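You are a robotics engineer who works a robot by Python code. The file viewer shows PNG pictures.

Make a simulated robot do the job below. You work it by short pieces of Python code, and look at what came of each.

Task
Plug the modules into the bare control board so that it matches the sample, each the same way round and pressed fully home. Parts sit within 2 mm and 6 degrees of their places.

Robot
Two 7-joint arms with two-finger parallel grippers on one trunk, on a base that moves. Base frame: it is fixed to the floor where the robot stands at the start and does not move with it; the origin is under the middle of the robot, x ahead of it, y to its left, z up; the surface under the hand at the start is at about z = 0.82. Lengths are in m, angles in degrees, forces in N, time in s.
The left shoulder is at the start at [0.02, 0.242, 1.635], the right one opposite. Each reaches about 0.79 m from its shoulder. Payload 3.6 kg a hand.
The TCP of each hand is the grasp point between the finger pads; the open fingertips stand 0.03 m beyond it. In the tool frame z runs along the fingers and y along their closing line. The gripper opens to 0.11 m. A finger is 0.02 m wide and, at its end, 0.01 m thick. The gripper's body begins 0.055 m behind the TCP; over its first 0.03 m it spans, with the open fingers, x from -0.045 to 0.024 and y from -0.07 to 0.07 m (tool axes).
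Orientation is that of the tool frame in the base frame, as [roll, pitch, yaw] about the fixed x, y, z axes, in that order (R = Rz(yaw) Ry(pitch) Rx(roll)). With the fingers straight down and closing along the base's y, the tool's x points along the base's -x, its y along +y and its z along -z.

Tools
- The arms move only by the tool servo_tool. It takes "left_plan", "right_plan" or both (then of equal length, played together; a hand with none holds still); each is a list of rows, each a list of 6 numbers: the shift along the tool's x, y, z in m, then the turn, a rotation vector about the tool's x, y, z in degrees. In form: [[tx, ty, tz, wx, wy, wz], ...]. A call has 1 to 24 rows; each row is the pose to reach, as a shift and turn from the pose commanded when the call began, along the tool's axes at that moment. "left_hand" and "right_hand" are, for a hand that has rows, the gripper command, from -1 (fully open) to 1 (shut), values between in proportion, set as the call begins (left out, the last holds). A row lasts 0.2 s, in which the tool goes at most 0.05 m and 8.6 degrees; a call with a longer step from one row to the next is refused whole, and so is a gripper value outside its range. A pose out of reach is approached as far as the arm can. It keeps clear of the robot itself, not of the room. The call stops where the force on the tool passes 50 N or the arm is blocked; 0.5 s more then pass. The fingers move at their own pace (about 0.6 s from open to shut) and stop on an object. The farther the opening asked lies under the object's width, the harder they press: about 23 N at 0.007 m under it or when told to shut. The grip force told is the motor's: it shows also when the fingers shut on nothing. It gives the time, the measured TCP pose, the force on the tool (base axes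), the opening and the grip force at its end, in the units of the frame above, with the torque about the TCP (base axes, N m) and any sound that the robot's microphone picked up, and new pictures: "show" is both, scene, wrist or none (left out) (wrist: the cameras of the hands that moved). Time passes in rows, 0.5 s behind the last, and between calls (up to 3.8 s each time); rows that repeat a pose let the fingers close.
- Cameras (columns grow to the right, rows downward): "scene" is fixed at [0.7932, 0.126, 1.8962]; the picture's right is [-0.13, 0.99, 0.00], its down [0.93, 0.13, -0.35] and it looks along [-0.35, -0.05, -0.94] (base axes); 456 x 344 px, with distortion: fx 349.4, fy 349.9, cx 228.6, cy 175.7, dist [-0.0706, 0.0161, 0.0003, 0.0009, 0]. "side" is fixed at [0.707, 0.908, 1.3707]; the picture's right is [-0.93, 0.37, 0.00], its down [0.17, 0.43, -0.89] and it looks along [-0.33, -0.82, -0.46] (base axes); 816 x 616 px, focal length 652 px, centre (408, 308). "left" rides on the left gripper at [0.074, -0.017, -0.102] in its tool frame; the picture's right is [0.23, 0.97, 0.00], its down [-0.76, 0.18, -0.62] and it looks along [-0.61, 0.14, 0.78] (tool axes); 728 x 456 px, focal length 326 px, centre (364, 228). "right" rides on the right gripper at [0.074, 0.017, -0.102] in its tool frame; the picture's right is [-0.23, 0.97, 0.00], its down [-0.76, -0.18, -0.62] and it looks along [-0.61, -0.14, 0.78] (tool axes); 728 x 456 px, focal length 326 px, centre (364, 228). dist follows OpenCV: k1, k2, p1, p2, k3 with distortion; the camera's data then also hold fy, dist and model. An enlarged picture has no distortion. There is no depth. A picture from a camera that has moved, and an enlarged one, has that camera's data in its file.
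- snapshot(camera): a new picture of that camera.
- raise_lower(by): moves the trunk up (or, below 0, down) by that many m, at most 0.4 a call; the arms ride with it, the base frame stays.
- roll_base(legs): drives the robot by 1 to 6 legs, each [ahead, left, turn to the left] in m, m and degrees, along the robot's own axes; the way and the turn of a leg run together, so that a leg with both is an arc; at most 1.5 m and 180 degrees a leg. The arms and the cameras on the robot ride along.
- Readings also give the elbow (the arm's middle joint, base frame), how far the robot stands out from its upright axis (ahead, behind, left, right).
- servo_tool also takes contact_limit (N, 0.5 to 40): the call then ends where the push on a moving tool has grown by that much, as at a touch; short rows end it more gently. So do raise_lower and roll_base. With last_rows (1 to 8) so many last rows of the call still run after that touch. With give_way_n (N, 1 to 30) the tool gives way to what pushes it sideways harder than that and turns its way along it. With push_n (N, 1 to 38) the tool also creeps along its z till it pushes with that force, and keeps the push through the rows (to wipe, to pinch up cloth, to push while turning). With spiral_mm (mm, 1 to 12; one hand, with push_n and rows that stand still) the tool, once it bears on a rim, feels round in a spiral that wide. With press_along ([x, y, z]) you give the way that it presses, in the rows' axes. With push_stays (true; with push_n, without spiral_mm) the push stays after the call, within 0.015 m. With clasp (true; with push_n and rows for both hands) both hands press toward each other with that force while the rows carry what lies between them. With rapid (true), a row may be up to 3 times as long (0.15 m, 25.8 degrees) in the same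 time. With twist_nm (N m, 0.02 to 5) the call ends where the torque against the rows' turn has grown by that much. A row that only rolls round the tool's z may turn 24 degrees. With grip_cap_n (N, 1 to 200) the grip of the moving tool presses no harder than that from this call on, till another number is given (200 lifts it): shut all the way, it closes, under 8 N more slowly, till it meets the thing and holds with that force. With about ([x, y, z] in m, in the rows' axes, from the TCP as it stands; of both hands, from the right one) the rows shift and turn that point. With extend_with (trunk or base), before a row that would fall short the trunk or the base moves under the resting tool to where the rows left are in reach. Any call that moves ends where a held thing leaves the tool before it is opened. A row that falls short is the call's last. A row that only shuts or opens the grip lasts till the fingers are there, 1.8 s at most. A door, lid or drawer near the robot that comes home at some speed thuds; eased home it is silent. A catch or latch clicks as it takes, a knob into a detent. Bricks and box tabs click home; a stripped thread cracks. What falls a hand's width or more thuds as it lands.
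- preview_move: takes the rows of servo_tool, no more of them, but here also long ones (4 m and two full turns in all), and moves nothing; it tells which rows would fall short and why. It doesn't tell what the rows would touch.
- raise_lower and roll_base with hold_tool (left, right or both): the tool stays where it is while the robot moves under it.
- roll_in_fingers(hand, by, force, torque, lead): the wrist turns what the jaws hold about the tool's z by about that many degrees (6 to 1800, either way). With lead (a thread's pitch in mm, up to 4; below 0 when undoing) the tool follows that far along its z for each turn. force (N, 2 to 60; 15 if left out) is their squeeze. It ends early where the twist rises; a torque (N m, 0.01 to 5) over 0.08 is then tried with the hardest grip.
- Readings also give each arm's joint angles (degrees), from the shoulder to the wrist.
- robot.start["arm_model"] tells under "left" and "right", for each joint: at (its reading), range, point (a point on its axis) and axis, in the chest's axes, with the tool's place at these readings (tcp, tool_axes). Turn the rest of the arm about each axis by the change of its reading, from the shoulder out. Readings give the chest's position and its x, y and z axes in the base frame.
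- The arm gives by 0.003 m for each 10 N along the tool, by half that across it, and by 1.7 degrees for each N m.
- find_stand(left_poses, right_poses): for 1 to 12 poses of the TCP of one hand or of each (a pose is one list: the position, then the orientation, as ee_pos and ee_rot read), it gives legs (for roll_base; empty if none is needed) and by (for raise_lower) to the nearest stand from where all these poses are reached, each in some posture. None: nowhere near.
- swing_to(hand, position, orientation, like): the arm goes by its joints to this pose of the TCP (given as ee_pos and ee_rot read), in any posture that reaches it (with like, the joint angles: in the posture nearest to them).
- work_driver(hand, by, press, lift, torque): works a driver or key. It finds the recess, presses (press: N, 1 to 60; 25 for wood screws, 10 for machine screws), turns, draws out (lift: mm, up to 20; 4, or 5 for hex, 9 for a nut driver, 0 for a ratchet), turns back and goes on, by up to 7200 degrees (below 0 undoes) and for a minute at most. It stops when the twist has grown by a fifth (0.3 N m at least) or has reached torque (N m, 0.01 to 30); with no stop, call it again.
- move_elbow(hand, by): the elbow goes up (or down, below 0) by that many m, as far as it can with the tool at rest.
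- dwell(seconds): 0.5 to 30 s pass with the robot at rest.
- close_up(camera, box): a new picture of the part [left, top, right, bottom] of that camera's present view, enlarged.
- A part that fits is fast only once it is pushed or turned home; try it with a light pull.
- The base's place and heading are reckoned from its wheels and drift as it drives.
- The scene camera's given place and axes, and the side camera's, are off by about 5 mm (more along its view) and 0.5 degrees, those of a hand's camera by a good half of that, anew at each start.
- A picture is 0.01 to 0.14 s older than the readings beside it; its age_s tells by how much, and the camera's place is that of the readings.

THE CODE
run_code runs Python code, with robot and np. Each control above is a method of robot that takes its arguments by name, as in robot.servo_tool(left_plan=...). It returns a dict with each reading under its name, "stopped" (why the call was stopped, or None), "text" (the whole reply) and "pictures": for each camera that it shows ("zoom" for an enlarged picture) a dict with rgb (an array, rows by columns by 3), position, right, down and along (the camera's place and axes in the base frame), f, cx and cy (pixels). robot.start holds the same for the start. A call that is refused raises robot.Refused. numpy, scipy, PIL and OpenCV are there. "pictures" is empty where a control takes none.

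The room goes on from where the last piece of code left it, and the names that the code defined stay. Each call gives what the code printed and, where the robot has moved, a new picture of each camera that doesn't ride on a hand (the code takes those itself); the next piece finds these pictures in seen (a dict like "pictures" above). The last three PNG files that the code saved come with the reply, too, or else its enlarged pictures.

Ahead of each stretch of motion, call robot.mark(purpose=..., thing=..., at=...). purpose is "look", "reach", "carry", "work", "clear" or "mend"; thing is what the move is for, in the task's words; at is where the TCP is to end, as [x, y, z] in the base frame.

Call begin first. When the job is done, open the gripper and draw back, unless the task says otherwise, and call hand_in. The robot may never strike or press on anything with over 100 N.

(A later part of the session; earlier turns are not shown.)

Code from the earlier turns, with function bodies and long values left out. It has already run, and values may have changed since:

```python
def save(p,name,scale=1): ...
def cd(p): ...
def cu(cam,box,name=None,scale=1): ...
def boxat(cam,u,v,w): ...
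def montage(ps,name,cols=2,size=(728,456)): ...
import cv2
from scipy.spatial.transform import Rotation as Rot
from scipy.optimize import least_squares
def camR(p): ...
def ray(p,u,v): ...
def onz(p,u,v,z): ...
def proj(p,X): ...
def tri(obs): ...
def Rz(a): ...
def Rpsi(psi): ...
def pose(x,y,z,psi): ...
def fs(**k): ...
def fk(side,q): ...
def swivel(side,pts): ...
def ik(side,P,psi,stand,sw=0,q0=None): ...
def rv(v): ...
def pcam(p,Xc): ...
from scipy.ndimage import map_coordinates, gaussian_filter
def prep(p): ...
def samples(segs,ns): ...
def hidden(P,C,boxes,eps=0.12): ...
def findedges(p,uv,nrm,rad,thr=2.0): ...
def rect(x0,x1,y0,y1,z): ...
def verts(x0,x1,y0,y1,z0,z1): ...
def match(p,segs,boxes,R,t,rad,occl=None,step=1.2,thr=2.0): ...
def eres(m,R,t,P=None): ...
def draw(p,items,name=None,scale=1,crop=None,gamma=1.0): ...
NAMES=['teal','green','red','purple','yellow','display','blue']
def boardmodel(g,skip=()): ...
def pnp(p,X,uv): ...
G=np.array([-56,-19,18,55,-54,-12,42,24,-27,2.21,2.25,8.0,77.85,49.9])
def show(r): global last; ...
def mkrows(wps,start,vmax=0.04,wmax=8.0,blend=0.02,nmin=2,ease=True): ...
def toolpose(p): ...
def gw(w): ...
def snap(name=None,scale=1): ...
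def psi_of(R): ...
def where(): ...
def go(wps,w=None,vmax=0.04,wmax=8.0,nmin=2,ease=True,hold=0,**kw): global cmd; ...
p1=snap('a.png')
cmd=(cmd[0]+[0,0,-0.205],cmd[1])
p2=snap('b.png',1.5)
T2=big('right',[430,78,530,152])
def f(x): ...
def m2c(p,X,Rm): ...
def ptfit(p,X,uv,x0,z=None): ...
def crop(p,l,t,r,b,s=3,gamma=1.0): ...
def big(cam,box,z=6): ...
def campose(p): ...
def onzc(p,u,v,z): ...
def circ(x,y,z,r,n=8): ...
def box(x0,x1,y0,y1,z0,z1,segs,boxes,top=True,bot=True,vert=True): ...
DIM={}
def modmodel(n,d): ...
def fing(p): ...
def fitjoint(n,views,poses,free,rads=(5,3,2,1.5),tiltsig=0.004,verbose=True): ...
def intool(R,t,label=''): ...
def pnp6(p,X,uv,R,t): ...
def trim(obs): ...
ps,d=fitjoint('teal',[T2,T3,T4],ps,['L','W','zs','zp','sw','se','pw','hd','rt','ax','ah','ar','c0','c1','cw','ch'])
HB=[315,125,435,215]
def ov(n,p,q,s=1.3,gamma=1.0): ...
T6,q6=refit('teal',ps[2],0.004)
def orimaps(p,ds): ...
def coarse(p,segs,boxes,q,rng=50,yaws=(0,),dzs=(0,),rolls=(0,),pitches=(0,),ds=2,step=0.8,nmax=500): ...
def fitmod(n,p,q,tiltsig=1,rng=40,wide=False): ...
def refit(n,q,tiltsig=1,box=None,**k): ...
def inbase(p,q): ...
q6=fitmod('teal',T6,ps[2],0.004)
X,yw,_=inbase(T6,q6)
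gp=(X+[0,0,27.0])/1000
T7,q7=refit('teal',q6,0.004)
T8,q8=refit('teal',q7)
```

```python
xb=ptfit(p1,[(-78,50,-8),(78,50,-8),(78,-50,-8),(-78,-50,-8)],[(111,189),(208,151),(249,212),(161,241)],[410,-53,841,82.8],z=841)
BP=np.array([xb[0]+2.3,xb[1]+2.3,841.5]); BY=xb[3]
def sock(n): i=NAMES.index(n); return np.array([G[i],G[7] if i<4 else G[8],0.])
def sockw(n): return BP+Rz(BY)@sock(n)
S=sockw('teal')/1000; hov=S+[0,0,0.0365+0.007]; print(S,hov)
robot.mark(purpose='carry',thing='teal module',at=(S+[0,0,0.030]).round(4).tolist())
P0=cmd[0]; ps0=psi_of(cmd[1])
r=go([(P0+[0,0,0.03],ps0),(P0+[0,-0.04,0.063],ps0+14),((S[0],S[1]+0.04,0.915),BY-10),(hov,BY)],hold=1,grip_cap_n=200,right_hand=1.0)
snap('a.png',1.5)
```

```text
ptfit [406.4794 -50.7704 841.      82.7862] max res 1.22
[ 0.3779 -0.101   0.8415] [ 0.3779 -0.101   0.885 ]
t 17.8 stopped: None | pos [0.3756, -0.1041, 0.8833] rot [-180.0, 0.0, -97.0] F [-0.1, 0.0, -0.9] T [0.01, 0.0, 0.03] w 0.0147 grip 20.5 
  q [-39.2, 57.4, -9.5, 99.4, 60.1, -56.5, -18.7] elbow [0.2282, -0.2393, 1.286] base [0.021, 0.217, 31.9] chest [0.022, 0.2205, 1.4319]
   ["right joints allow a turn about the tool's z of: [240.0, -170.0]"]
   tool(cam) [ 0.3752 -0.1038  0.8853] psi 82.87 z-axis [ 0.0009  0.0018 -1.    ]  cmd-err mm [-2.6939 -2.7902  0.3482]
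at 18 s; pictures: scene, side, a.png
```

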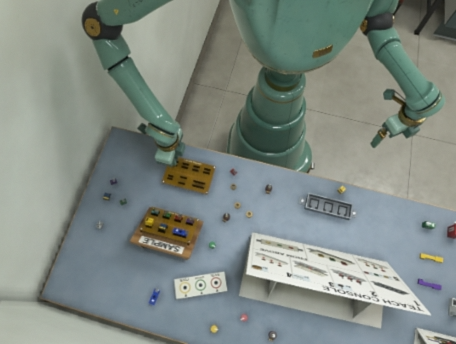

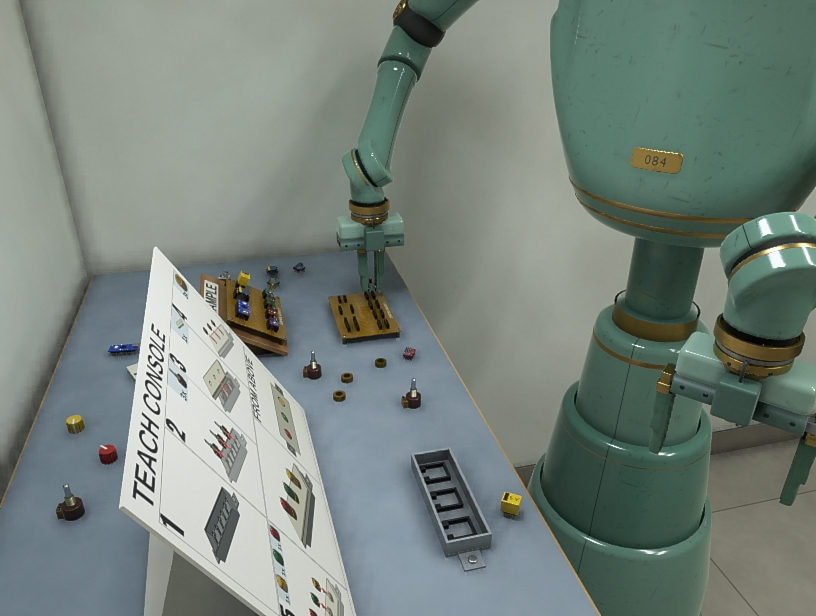

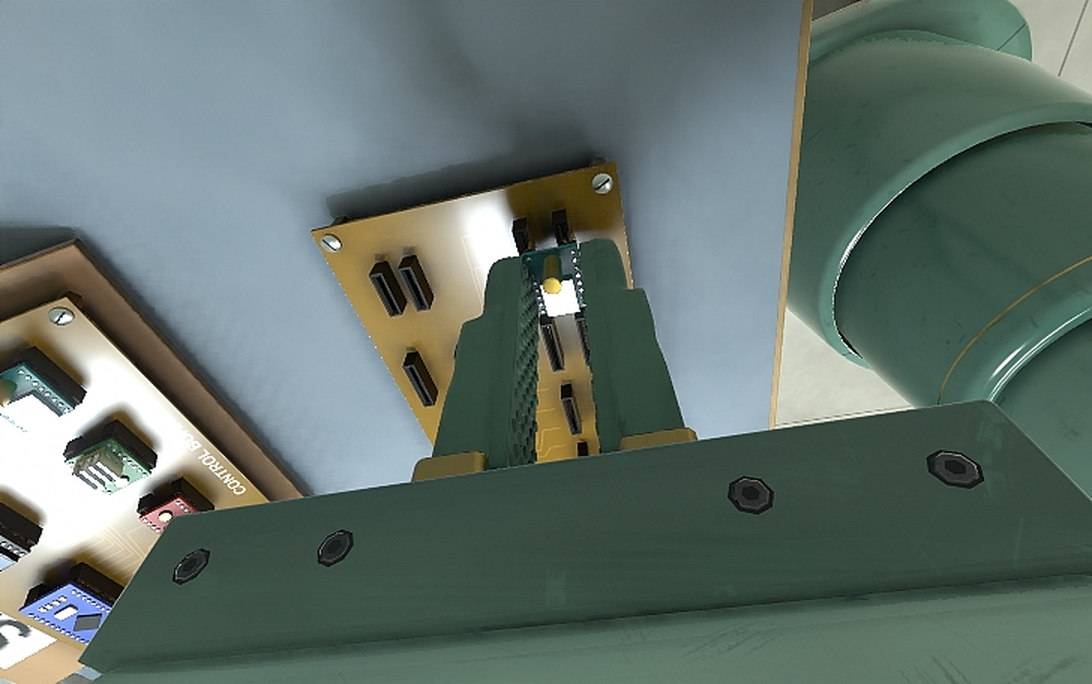

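```python
DONE=[]
def fitboard(p,q,held=None,rng=60):
    sg,bx=boardmodel(G,DONE)
    def extra(q):
        if held is None: return bx
        n,(Rm,tm)=held; out=list(bx); Rr=q[0].T@Rm; tr=q[0].T@(tm-q[1])
        for lo,hi in modmodel(n,DIM[n])[1]:
            C=np.array([(x,y,z) for x in(lo[0],hi[0]) for y in(lo[1],hi[1]) for z in(lo[2],hi[2])])@Rr.T+tr; out.append((C.min(0)-0.5,C.max(0)+0.5))
        return out
    q=coarse(p,sg,extra(q),q,rng=rng,yaws=(-1,0,1),dzs=(-2,0,2),ds=3,step=1.5)
    for rad in(8,5,3,2,1.5):
        m=match(p,sg,extra(q),*q,rad,fing(p),step=0.8,thr=1.5); wt=np.where(m['I']>=len(sg)-4,0.4,1)
        s=least_squares(lambda x:wt*eres(m,q[0]@rv(x[:3]),q[1]+x[3:]),np.zeros(6),loss='soft_l1',f_scale=0.5,x_scale='jac'); q=(q[0]@rv(s.x[:3]),q[1]+s.x[3:])
    X,yw,Rm=inbase(p,q); print('board',len(s.fun),np.median(np.abs(s.fun)).round(2),X.round(2),Rot.from_matrix(Rm).as_euler('xyz',degrees=True).round(2)); return q
def rel(n,qm,qb):
    Rr=qb[0].T@qm[0]; tr=qb[0].T@(qm[1]-qb[1])-sock(n); d=DIM[n]
    tip=tr+Rr@[0,0,-d['zp']]; seat=tr+Rr@[0,0,-d['zs']]
    print('REL',n,'pin tips',tip.round(2),'seat',seat.round(2),'top',tr.round(2),'rpy',Rot.from_matrix(Rr).as_euler('xyz',degrees=True).round(2)); return Rr,tr,tip
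def measure(n,qm,box,name='a.png',rng=60,held=True):
    p=big('right',box); qm=fitmod(n,p,qm); qb=fitboard(p,m2c(p,BP,Rz(BY)),(n,qm),rng); out=rel(n,qm,qb)
    sg,bx=boardmodel(G,DONE); draw(p,[(sg,bx,*qb,(0,255,255)),(*modmodel(n,DIM[n]),*qm,(255,0,0))],name,min(1.0,1500/p['rgb'].shape[1]),gamma=0.75)
    return p,qm,qb
H1,qm,qb=measure('teal',q8,[200,100,430,290])
```

```text
coarse 0.39 [0.0, 0.0, 0.0, 3.0, 0.0, 0.0]
fit teal 433 med 0.23 {}
teal in tool xyz [ 0.77  0.   26.24] rpy [ 1.05  0.06 -0.07]
  coarse 0.45 [0.0, 0.0, 0.0, -2.0, -36.0, 6.0]
board 655 0.47 [411.76 -49.81 843.15] [ 0.14 -0.18 82.63]
REL teal pin tips [0.12 3.17 5.86] seat [ 0.14  3.07 11.73] top [ 0.16  3.01 15.72] rpy [0.91 0.24 0.08]
at 18 s; pictures: a.png
```

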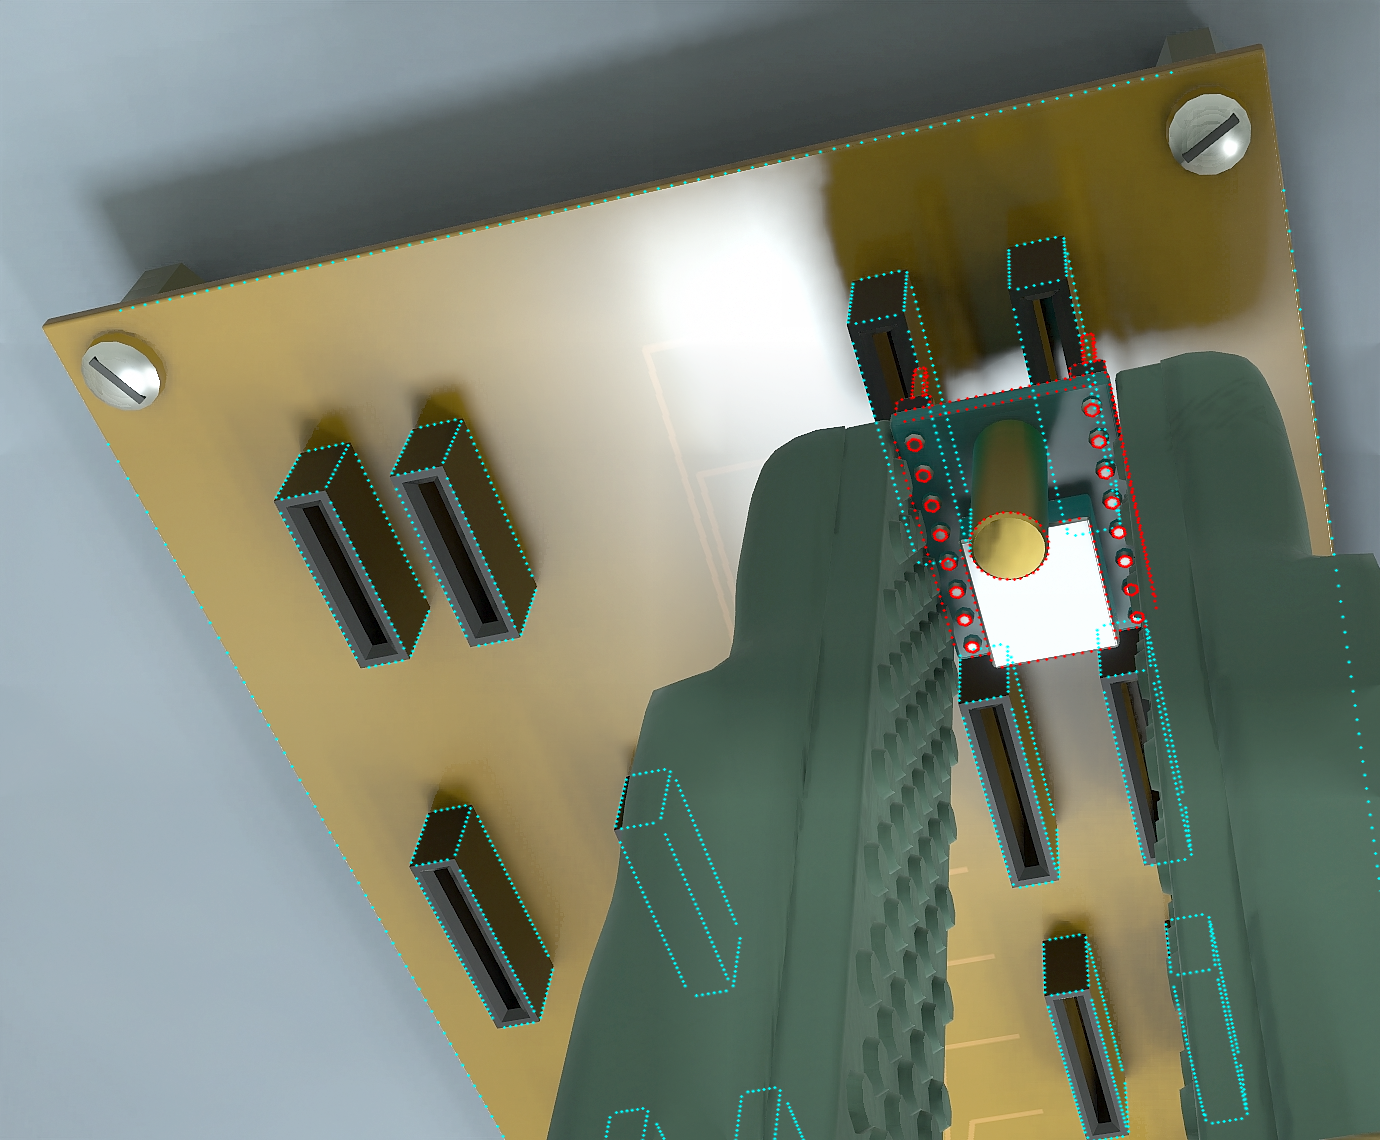

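```python
def target(n,p,qm,qb,h,tiltfrac=1.0):
    """tool pose that puts the pin tips h mm above the socket's mouth"""
    Xb,_,Rb=inbase(p,qb); Xm,_,Rm=inbase(p,qm); P,R=p['cmd']; tip=Xm+Rm@[0,0,-DIM[n]['zp']]
    w=Rot.from_matrix(Rb@Rm.T).as_rotvec(); w[:2]*=tiltfrac; dR=rv(w)
    return (Xb+Rb@(sock(n)+[0,0,h])+dR@(P*1000-tip))/1000,dR@R
BP,BY,_=inbase(H1,qb)
tg=target('teal',H1,qm,qb,1.2); print((tg[0]-cmd[0])*1000)
r=go([tg],nmin=2,hold=1)
H2,qm,qb=measure('teal',qm,[200,100,430,290])
```

```text
[ 2.5308 -0.584  -4.6675]
t 18.6 stopped: None | pos [0.3784, -0.1035, 0.8795] rot [-179.1, 0.3, -97.3] F [0.9, 0.3, -0.6] T [0.0, -0.03, 0.01] w 0.0147 grip 20.5 
  q [-38.6, 56.3, -9.7, 98.5, 58.4, -55.5, -18.9] elbow [0.2251, -0.2408, 1.2755] base [0.021, 0.217, 31.9] chest [0.0221, 0.2205, 1.4319]
   ["right joints allow a turn about the tool's z of: [240.0, -170.0]"]
   tool(cam) [ 0.3762 -0.1028  0.8795] psi 82.7 z-axis [ 0.0185  0.003  -0.9998]  cmd-err mm [-4.2209 -1.162  -0.8177]
  coarse 0.36 [0.0, 0.0, 0.0, 0.0, 0.0, 0.0]
fit teal 430 med 0.24 {}
teal in tool xyz [ 0.7  -0.03 26.37] rpy [ 0.97  0.09 -0.04]
  coarse 0.48 [0.0, 0.0, 0.0, 0.0, -6.0, -15.0]
board 628 0.46 [411.51 -51.12 843.2 ] [ 0.13 -0.13 82.7 ]
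REL teal pin tips [ 1.42 -0.07  0.96] seat [ 1.42 -0.06  6.83] top [ 1.42 -0.05 10.82] rpy [-0.07 -0.02 -0.03]
at 19 s; pictures: scene, side, a.png
```

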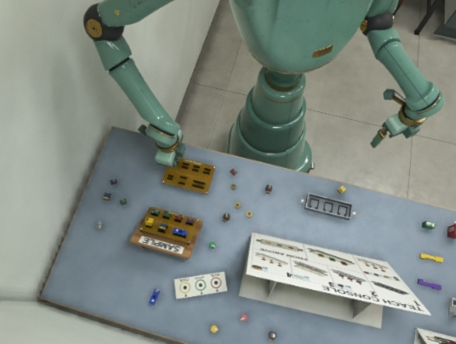

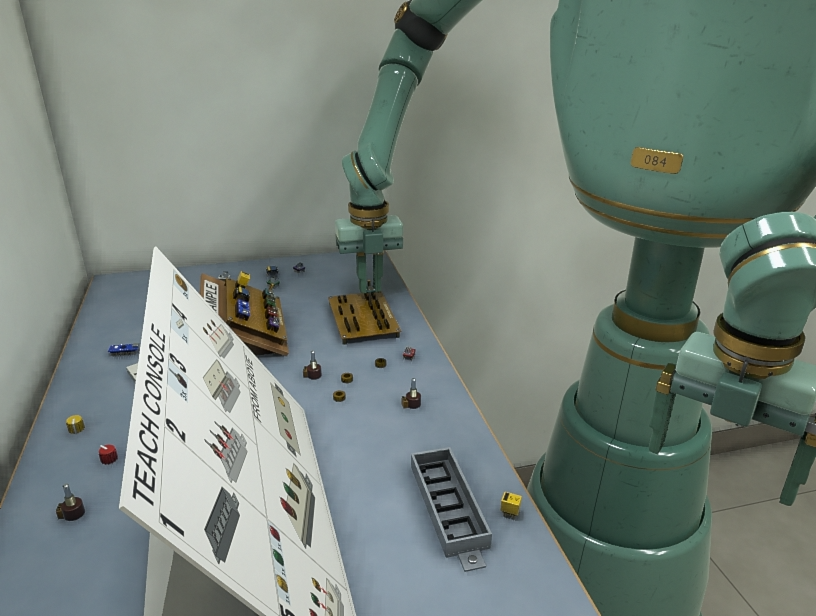

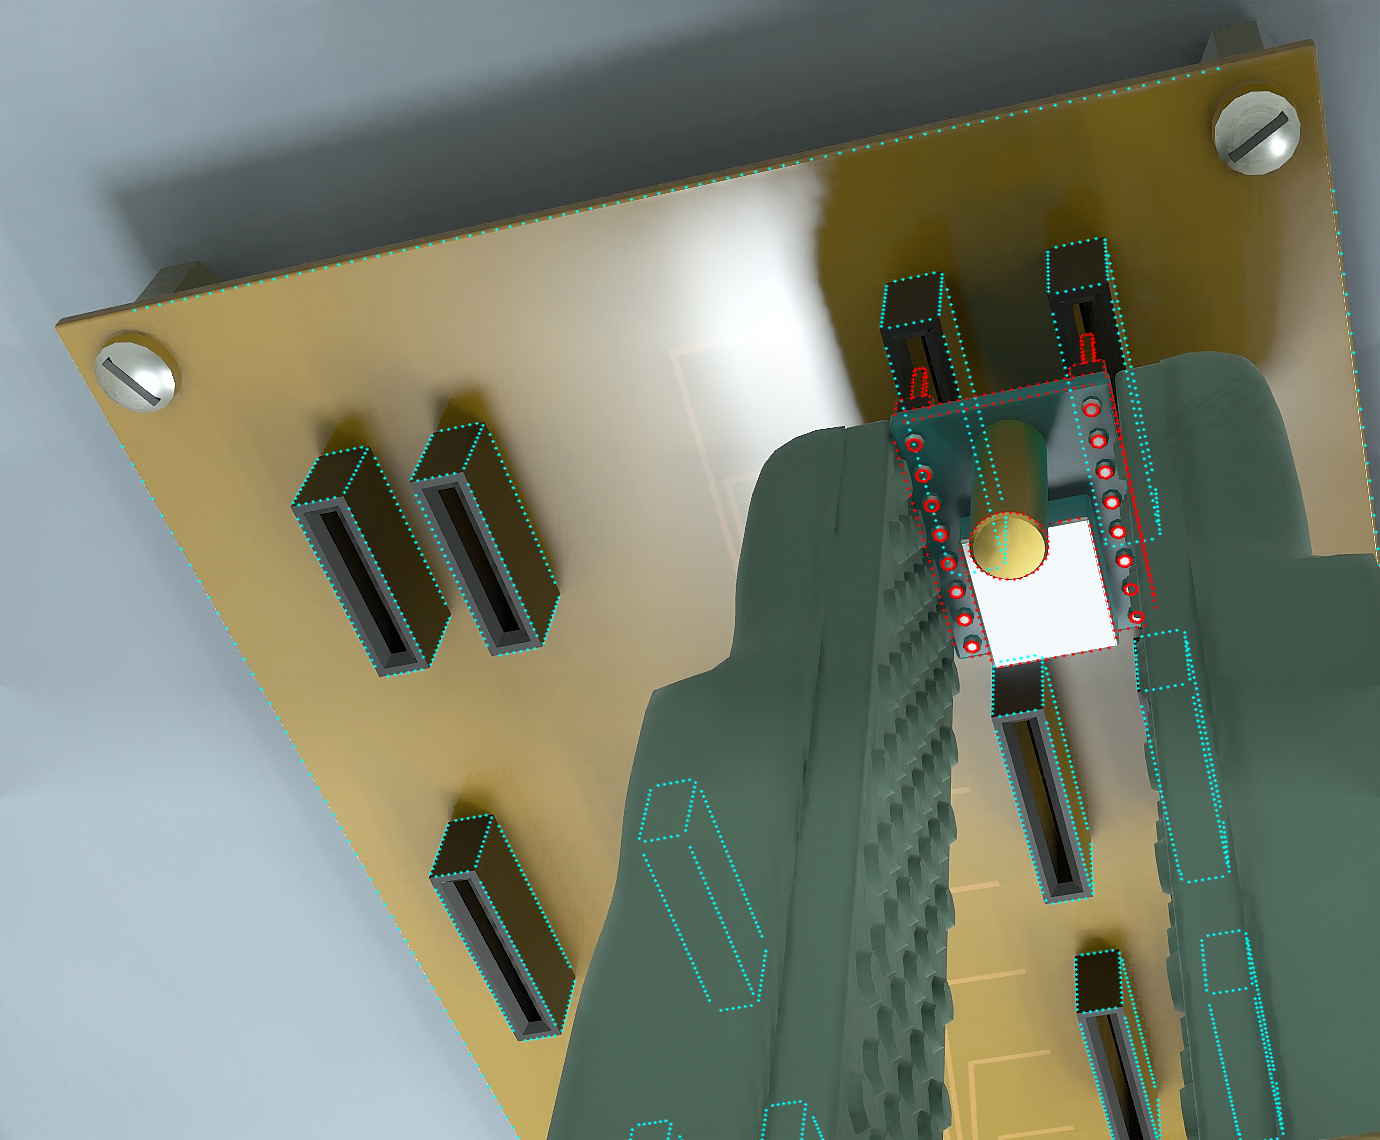

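```python
def rowsto(tgs):
    return [[float(v) for v in np.r_[cmd[1].T@(P-cmd[0]),Rot.from_matrix(cmd[1].T@R).as_rotvec(degrees=True)]] for P,R in tgs]
def resync(p,qb):
    """the board stands still: take the tool's place from it"""
    global cmd
    X,_,_=inbase(p,qb); cmd=(p['cmd'][0]+(BP-X)/1000,p['cmd'][1]); p['cmd']=cmd
BP,BY,_=inbase(H2,qb)
tgs=[target('teal',H2,qm,qb,h) for h in(0.8,0,-1.5,-3,-4.5,-6)]
robot.mark(purpose='work',thing='teal module',at=tgs[-1][0].round(4).tolist())
r=show(robot.servo_tool(right_plan=rowsto(tgs),contact_limit=5)); cmd=tgs[-1]
H3,qm,qb=measure('teal',qm,[200,100,430,290])
```

```text
t 20.0 stopped: stopped in row 5 (right hand): the force on the tool changed by as much as was asked; the commanded pose now lies on the row's line, as far along as the tool got | pos [0.377, -0.1032, 0.8771] rot [-179.3, 0.3, -97.3] F [-2.4, -0.1, 1.7] T [-0.03, 0.09, -0.01] w 0.0146 grip 21.0 
  q [-37.8, 56.3, -10.3, 97.5, 59.3, -55.4, -19.8] elbow [0.2236, -0.237, 1.275] base [0.0209, 0.217, 31.9] chest [0.0225, 0.2213, 1.4317]
   ["right joints allow a turn about the tool's z of: [240.0, -170.0]", "stopped in row 5 (right hand): the force on the tool changed by as much as was asked; the commanded pose now lies on the row's line, as far along as the tool got"]
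  coarse 0.36 [0.0, 0.0, 0.0, 0.0, 0.0, 0.0]
fit teal 438 med 0.24 {}
teal in tool xyz [ 0.71 -0.01 26.38] rpy [ 0.99  0.09 -0.06]
  coarse 0.44 [0.0, 0.0, 0.0, 2.0, 9.0, -33.0]
board 595 0.44 [411.38 -51.18 838.57] [-0.07 -0.1  82.67]
REL teal pin tips [ 0.07 -0.1  -1.31] seat [ 0.07 -0.12  4.56] top [ 0.07 -0.14  8.55] rpy [ 0.22 -0.03  0.01]
at 20 s; pictures: scene, side, a.png
```

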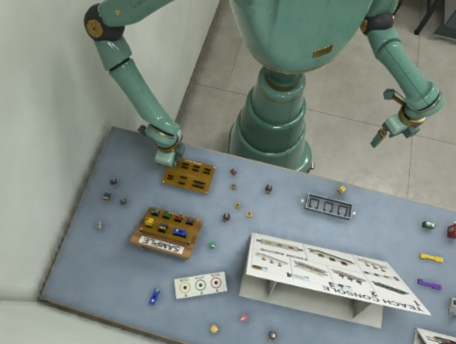

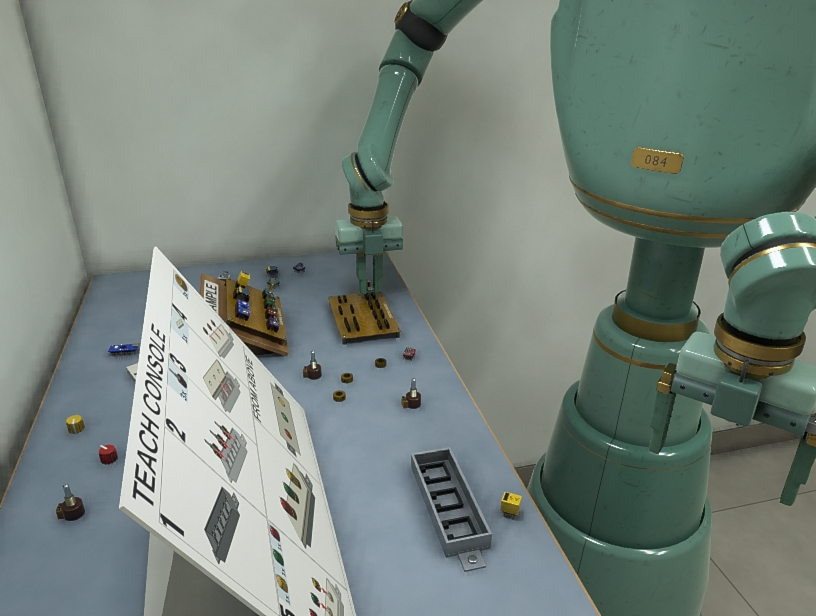

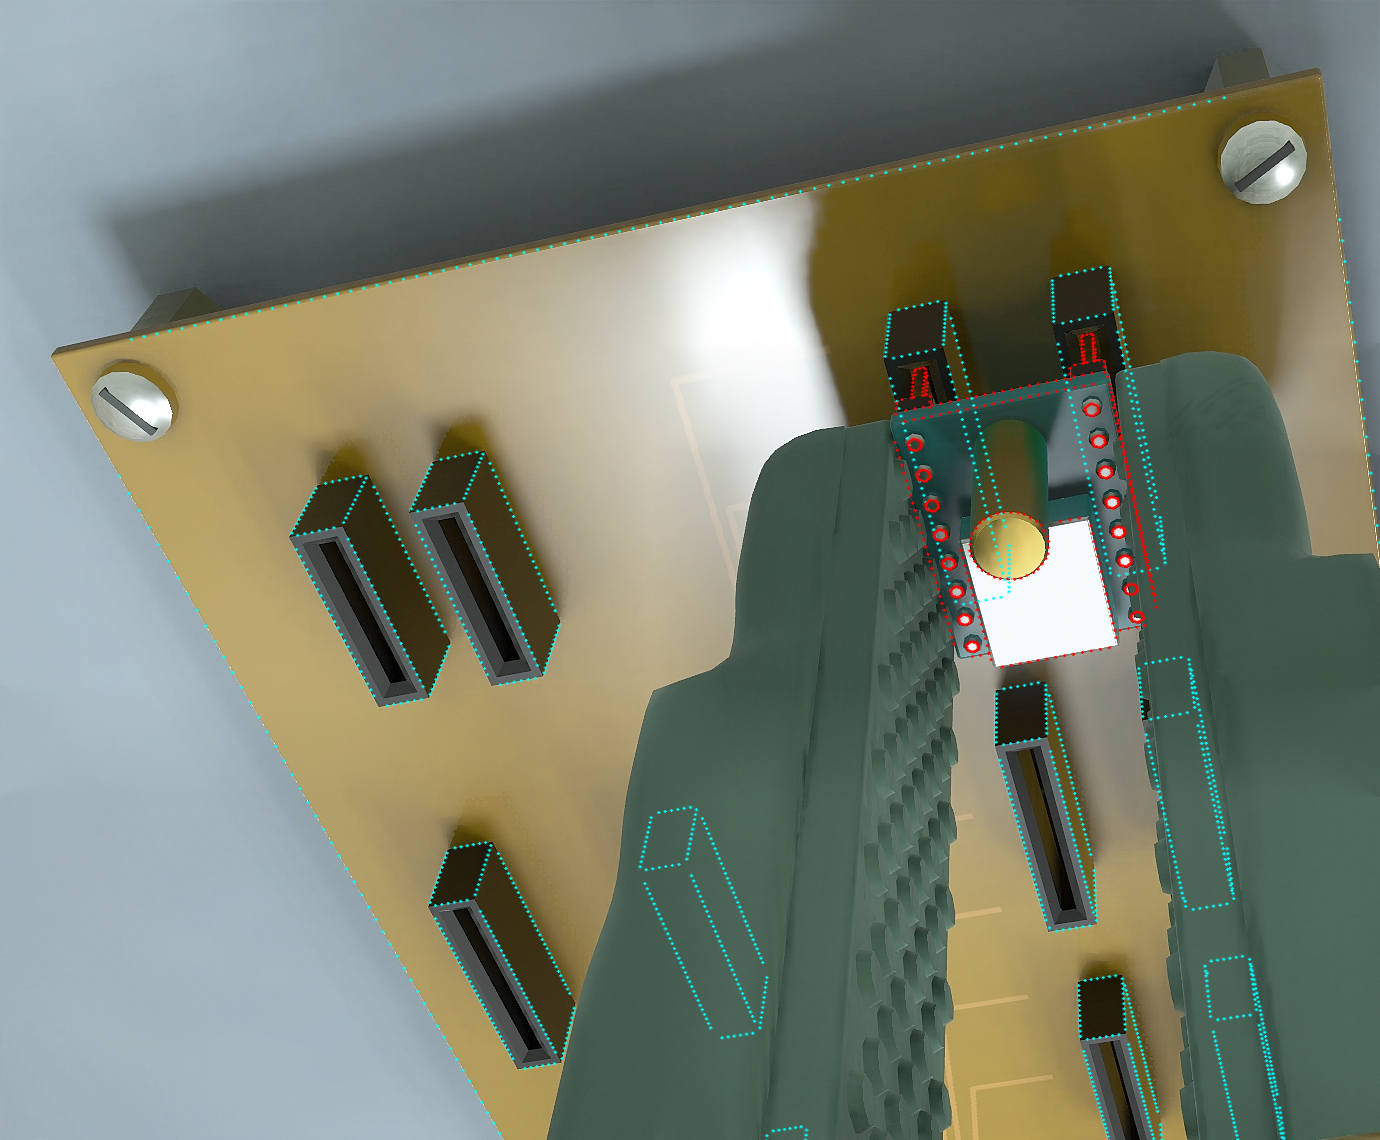

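```python
resync(H3,qb)
r=show(robot.servo_tool(right_plan=[[0,0.0003,0,0,0,0]]*7,push_n=18))
cmd=(cmd[0]+[0,0,r['right_ee_pos'][2]-0.8771],cmd[1])
H4,qm,qb=measure('teal',qm,[200,100,430,290]); resync(H4,qb)
```

```text
t 21.6 stopped: None | pos [0.3765, -0.1041, 0.8717] rot [-179.6, 0.1, -97.2] F [-4.0, -2.6, 21.1] T [-0.02, 0.28, -0.02] w 0.0147 grip 20.5 
  q [-36.4, 55.6, -11.3, 96.0, 59.4, -55.4, -20.8] elbow [0.2257, -0.2385, 1.2695] base [0.021, 0.217, 31.9] chest [0.0204, 0.2219, 1.4317]
   ["right joints allow a turn about the tool's z of: [240.0, -170.0]", 'heard: snap']
  coarse 0.29 [0.0, 0.0, 0.0, 0.0, 0.0, 0.0]
fit teal 393 med 0.19 {}
teal in tool xyz [ 0.74  0.   26.32] rpy [ 0.97  0.11 -0.05]
  coarse 0.52 [0.0, 0.0, 0.0, 0.0, 0.0, -6.0]
board 563 0.45 [411.51 -51.5  842.97] [-0.21 -0.28 82.61]
REL teal pin tips [ 0.36 -0.08 -6.19] seat [ 0.38 -0.12 -0.32] top [ 0.39 -0.14  3.67] rpy [0.33 0.17 0.08]
at 22 s; pictures: scene, side, a.png
```

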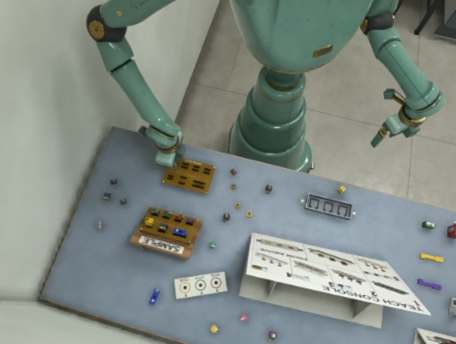

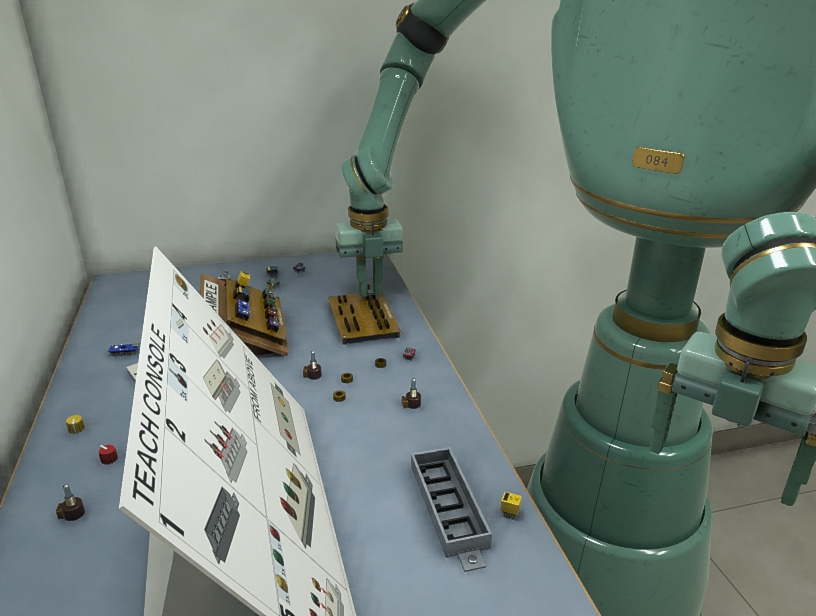

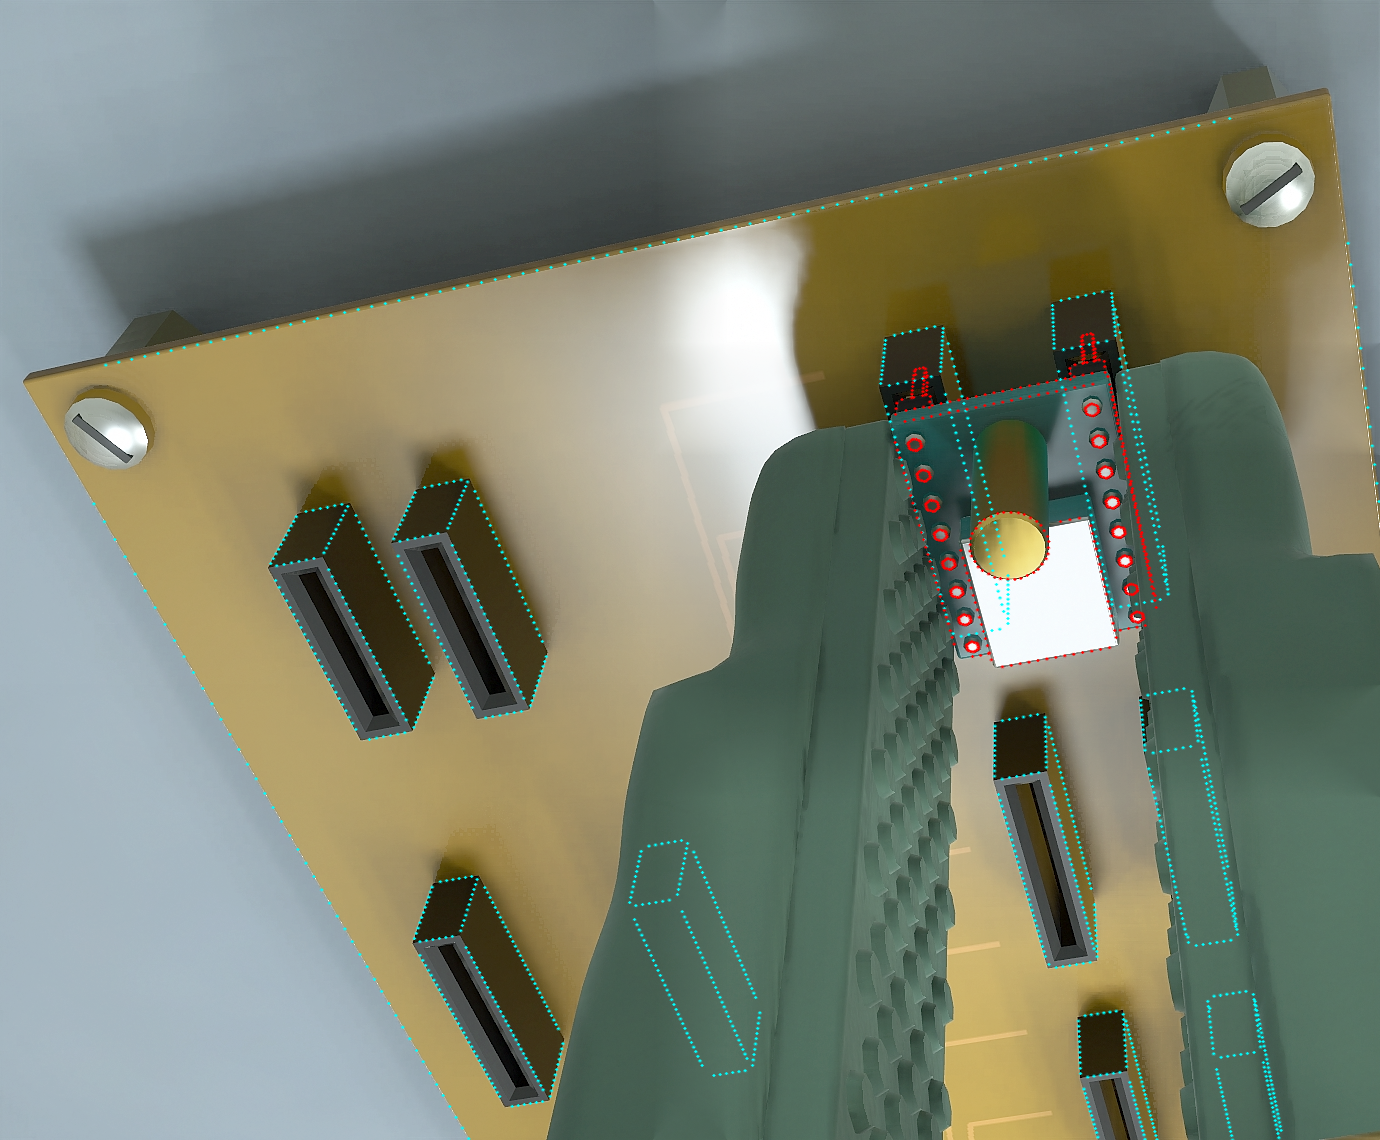

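```python
r=show(robot.servo_tool(right_plan=[[0,0,-0.002,0,0,0],[0,0,-0.004,0,0,0]]))
```

```text
t 22.3 stopped: None | pos [0.3765, -0.1042, 0.8717] rot [-179.6, 0.2, -97.2] F [-4.9, 2.4, 6.1] T [0.0, 0.24, 0.01] w 0.0146 grip 20.4 
  q [-36.8, 55.7, -11.1, 96.3, 59.4, -55.1, -20.7] elbow [0.2237, -0.2373, 1.2695] base [0.021, 0.2171, 31.9] chest [0.0216, 0.2208, 1.4301]
   ["right joints allow a turn about the tool's z of: [240.0, -170.0]"]
at 22 s; pictures: scene, side
```

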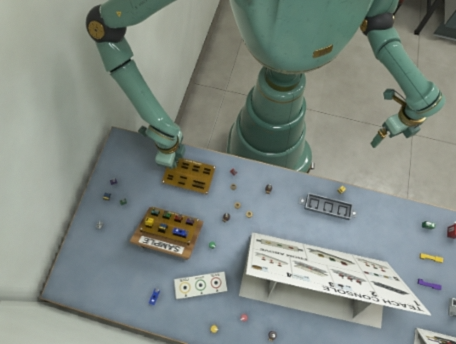

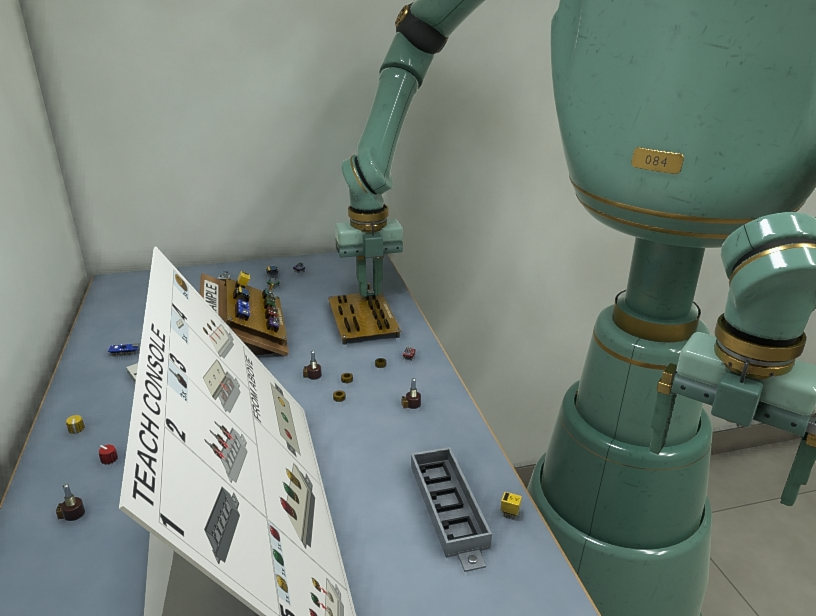

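```python
r=show(robot.servo_tool(right_plan=[[0,0.0006,-0.0024,0,0,0]]))
H5,qm,qb=measure('teal',qm,[200,100,430,290],name=None); resync(H5,qb)
# model of the arm's own way of moving (minimum joint motion), to foresee the elbow
def simarm(q,wps,start,chest,head,Wt=np.ones(7)):
    q=np.array(q,float); rows,_=mkrows(wps,start); Rb=Rz(head); out=[]
    for row in rows:
        P=start[0]+start[1]@np.array(row[:3]); R=start[1]@rv(np.radians(row[3:])); Pl=Rb.T@(P-chest); Rl=Rb.T@R
        for it in range(3):
            p0,Rr,_=fk('right',q); J=np.zeros((6,7))
            for j in range(7):
                d=q.copy(); d[j]+=0.01; p1_,R1_,_=fk('right',d); J[:,j]=np.r_[p1_-p0,cv2.Rodrigues(R1_@Rr.T)[0].ravel()]/0.01
            q+=Wt*(np.linalg.pinv(J*Wt)@np.r_[Pl-p0,cv2.Rodrigues(Rl@Rr.T)[0].ravel()])*(0.5 if it==0 else 1)
        out.append(np.r_[q.round(0),(Rb@fk('right',q)[2][3]+chest).round(3)])
    return np.array(out)
o=simarm([11.6,-5.5,-20.3,66.9,27.1,-94.7,109.4],[(P0+[0,0,0.03],ps0),(P0+[0,-0.04,0.063],ps0+14),((S[0],S[1]+0.04,0.915),BY-10),(hov,BY)],(P0,Rpsi(ps0)),np.array([0.0224,0.221,1.43]),31.7); print(o[::2],o[-1])
```

```text
t 22.7 stopped: None | pos [0.3764, -0.1043, 0.8717] rot [-179.4, 0.5, -97.2] F [-0.9, 3.2, -0.8] T [0.06, 0.12, -0.04] w 0.0146 grip 20.3 
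  q [-37.1, 55.7, -11.0, 96.5, 59.1, -54.8, -20.6] elbow [0.2253, -0.2397, 1.2705] base [0.021, 0.2171, 31.9] chest [0.0231, 0.2203, 1.431]
   ["right joints allow a turn about the tool's z of: [240.0, -170.0]"]
  coarse 0.29 [0.0, 0.0, 0.0, 0.0, 0.0, 0.0]
fit teal 374 med 0.23 {}
teal in tool xyz [ 0.7  -0.01 26.4 ] rpy [ 0.95  0.11 -0.04]
  coarse 0.53 [0.0, 0.0, 0.0, 0.0, 0.0, -3.0]
board 561 0.43 [411.49 -51.09 842.78] [-0.1   0.05 82.64]
REL teal pin tips [ 0.43 -0.11 -6.21] seat [ 0.41 -0.13 -0.34] top [ 0.4  -0.14  3.65] rpy [ 0.21 -0.16  0.05]
[[  10.      -6.     -20.      70.      28.     -98.     110.       0.215    0.105    1.131]
 [   5.      -3.     -18.      86.      35.    -112.     103.       0.199    0.077    1.123]
 [  -1.       5.     -17.      97.      43.    -116.      90.       0.195    0.022    1.118]
 [  -7.      15.     -17.     104.      50.    -113.      75.       0.198   -0.042    1.126]
 [ -13.      27.     -16.     108.      54.    -106.      59.       0.204   -0.107    1.149]
 [ -21.      37.     -14.     111.      57.     -95.      40.       0.21    -0.164    1.185]
 [ -30.      47.     -10.     111.      59.     -82.      20.       0.216   -0.209    1.229]
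 [ -39.      55.      -7.     107.      60.     -67.      -3.       0.223   -0.238    1.271]
 [ -40.      57.      -9.      99.      61.     -58.     -19.       0.226   -0.241    1.277]] [-40.     57.     -9.     99.     61.    -58.    -19.      0.226  -0.241   1.277]
at 23 s; pictures: scene, side, 157_zoom.png, 158_zoom.png, 159_zoom.png
```

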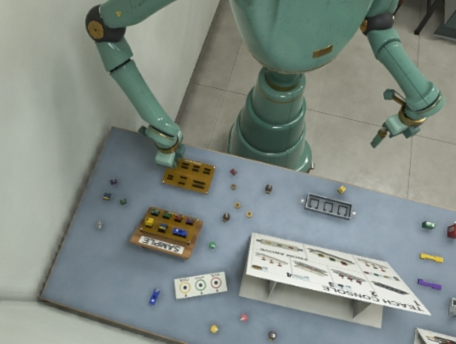

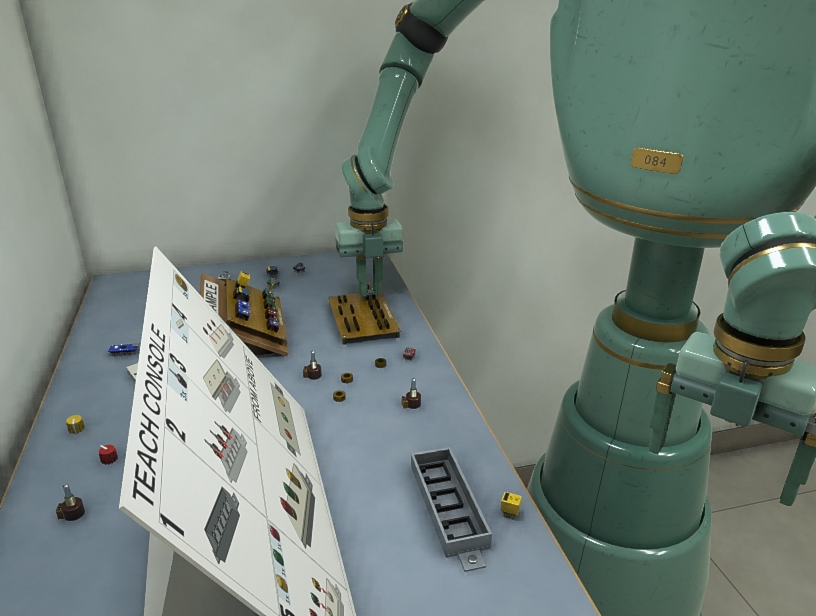

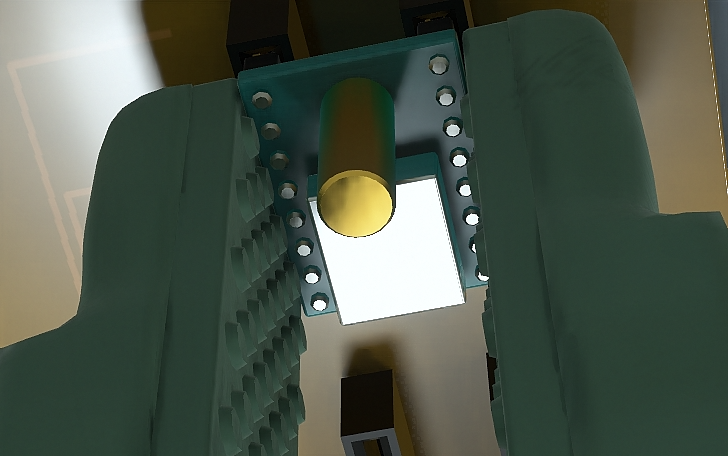

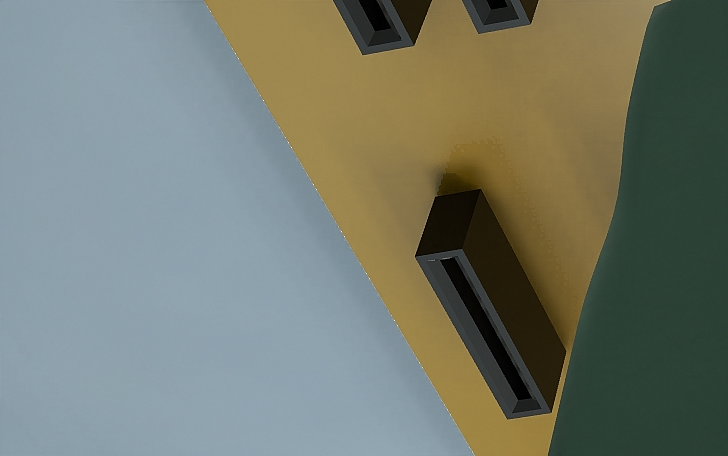

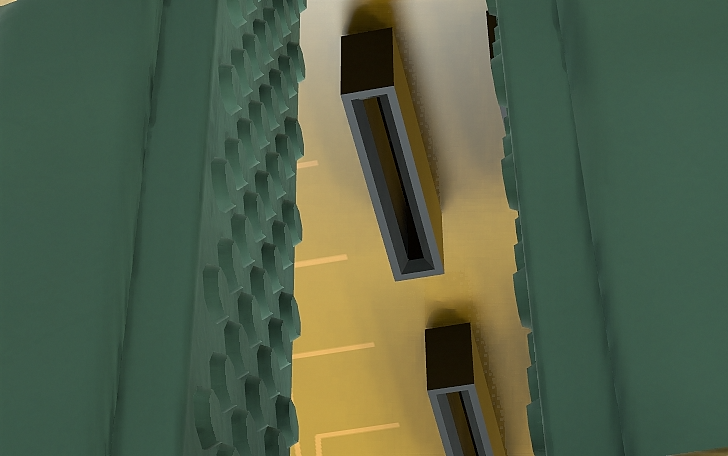

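```python
r=show(robot.servo_tool(right_plan=[[-0.0004,0,-0.001,0,0,0]]))
assert r['right_contact_force'][2]<-2
cmd=(cmd[0]+[0,0,0.0012],cmd[1]); DONE.append('teal')
p2['cmd']=T2['cmd']; Xr=onzc(p2,259/1.5,374/1.5,831); print(Xr)
robot.mark(purpose='clear',thing='teal module',at=(cmd[0]+[0,0,0.03]).round(4).tolist())
r=show(robot.servo_tool(right_plan=[[0]*6],right_hand=gw(0.028)))
robot.mark(purpose='reach',thing='red module',at=[round(Xr[0]/1000,4),round(Xr[1]/1000,4),0.858])
P0=cmd[0]; hv=np.array([Xr[0]/1000,Xr[1]/1000,0.885])
r=go([(P0+[0,0,0.035],82.7),(P0+[0,0.02,0.042],79),(hv+[0,-0.02,0.02],55),(hv,52)],vmax=0.03,hold=1)
R1=big('right',[315,100,435,190]); Dk=cu('side',boxat('side',375,320,136))
montage([cv2.resize(R1['rgb'],None,fx=1.3,fy=1.3,interpolation=cv2.INTER_CUBIC),Dk],'a.png',size=(936,702))
```

```text
t 23.1 stopped: None | pos [0.3764, -0.1043, 0.8718] rot [-179.4, 0.5, -97.2] F [-2.6, 0.8, -5.9] T [0.02, 0.06, -0.02] w 0.0146 grip 20.5 
  q [-37.0, 55.8, -11.0, 96.5, 59.1, -54.9, -20.5] elbow [0.2253, -0.2397, 1.2705] base [0.021, 0.217, 31.9] chest [0.023, 0.22, 1.4309]
   ["right joints allow a turn about the tool's z of: [240.0, -170.0]"]
[378.33    96.3514 831.    ]
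t 24.1 stopped: None | pos [0.3769, -0.1044, 0.8715] rot [-179.4, 0.5, -97.2] F [0.5, 0.5, -0.5] T [0.0, 0.0, -0.01] w 0.0276 grip 0.1 
  q [-36.9, 55.7, -11.1, 96.3, 59.2, -54.8, -20.7] elbow [0.2253, -0.2397, 1.2705] base [0.021, 0.217, 31.9] chest [0.023, 0.22, 1.4311]
   ["right joints allow a turn about the tool's z of: [240.0, -170.0]"]
t 27.2 stopped: None | pos [0.3742, 0.097, 0.8834] rot [-179.9, 0.0, -127.6] F [0.7, -0.8, -0.3] T [0.01, -0.01, -0.01] w 0.0276 grip 0.0 
  q [-13.1, 32.3, -21.5, 103.0, 51.2, -92.3, 32.5] elbow [0.2149, -0.1277, 1.1598] base [0.021, 0.217, 31.9] chest [0.0229, 0.2202, 1.4311]
   ["right joints allow a turn about the tool's z of: [120.0, -230.0]"]
   tool(cam) [0.3753 0.096  0.8845] psi 52.34 z-axis [ 0.0031  0.0001 -1.    ]  cmd-err mm [-3.0455 -0.3533 -0.5173]
at 27 s; pictures: scene, side, a.png
```

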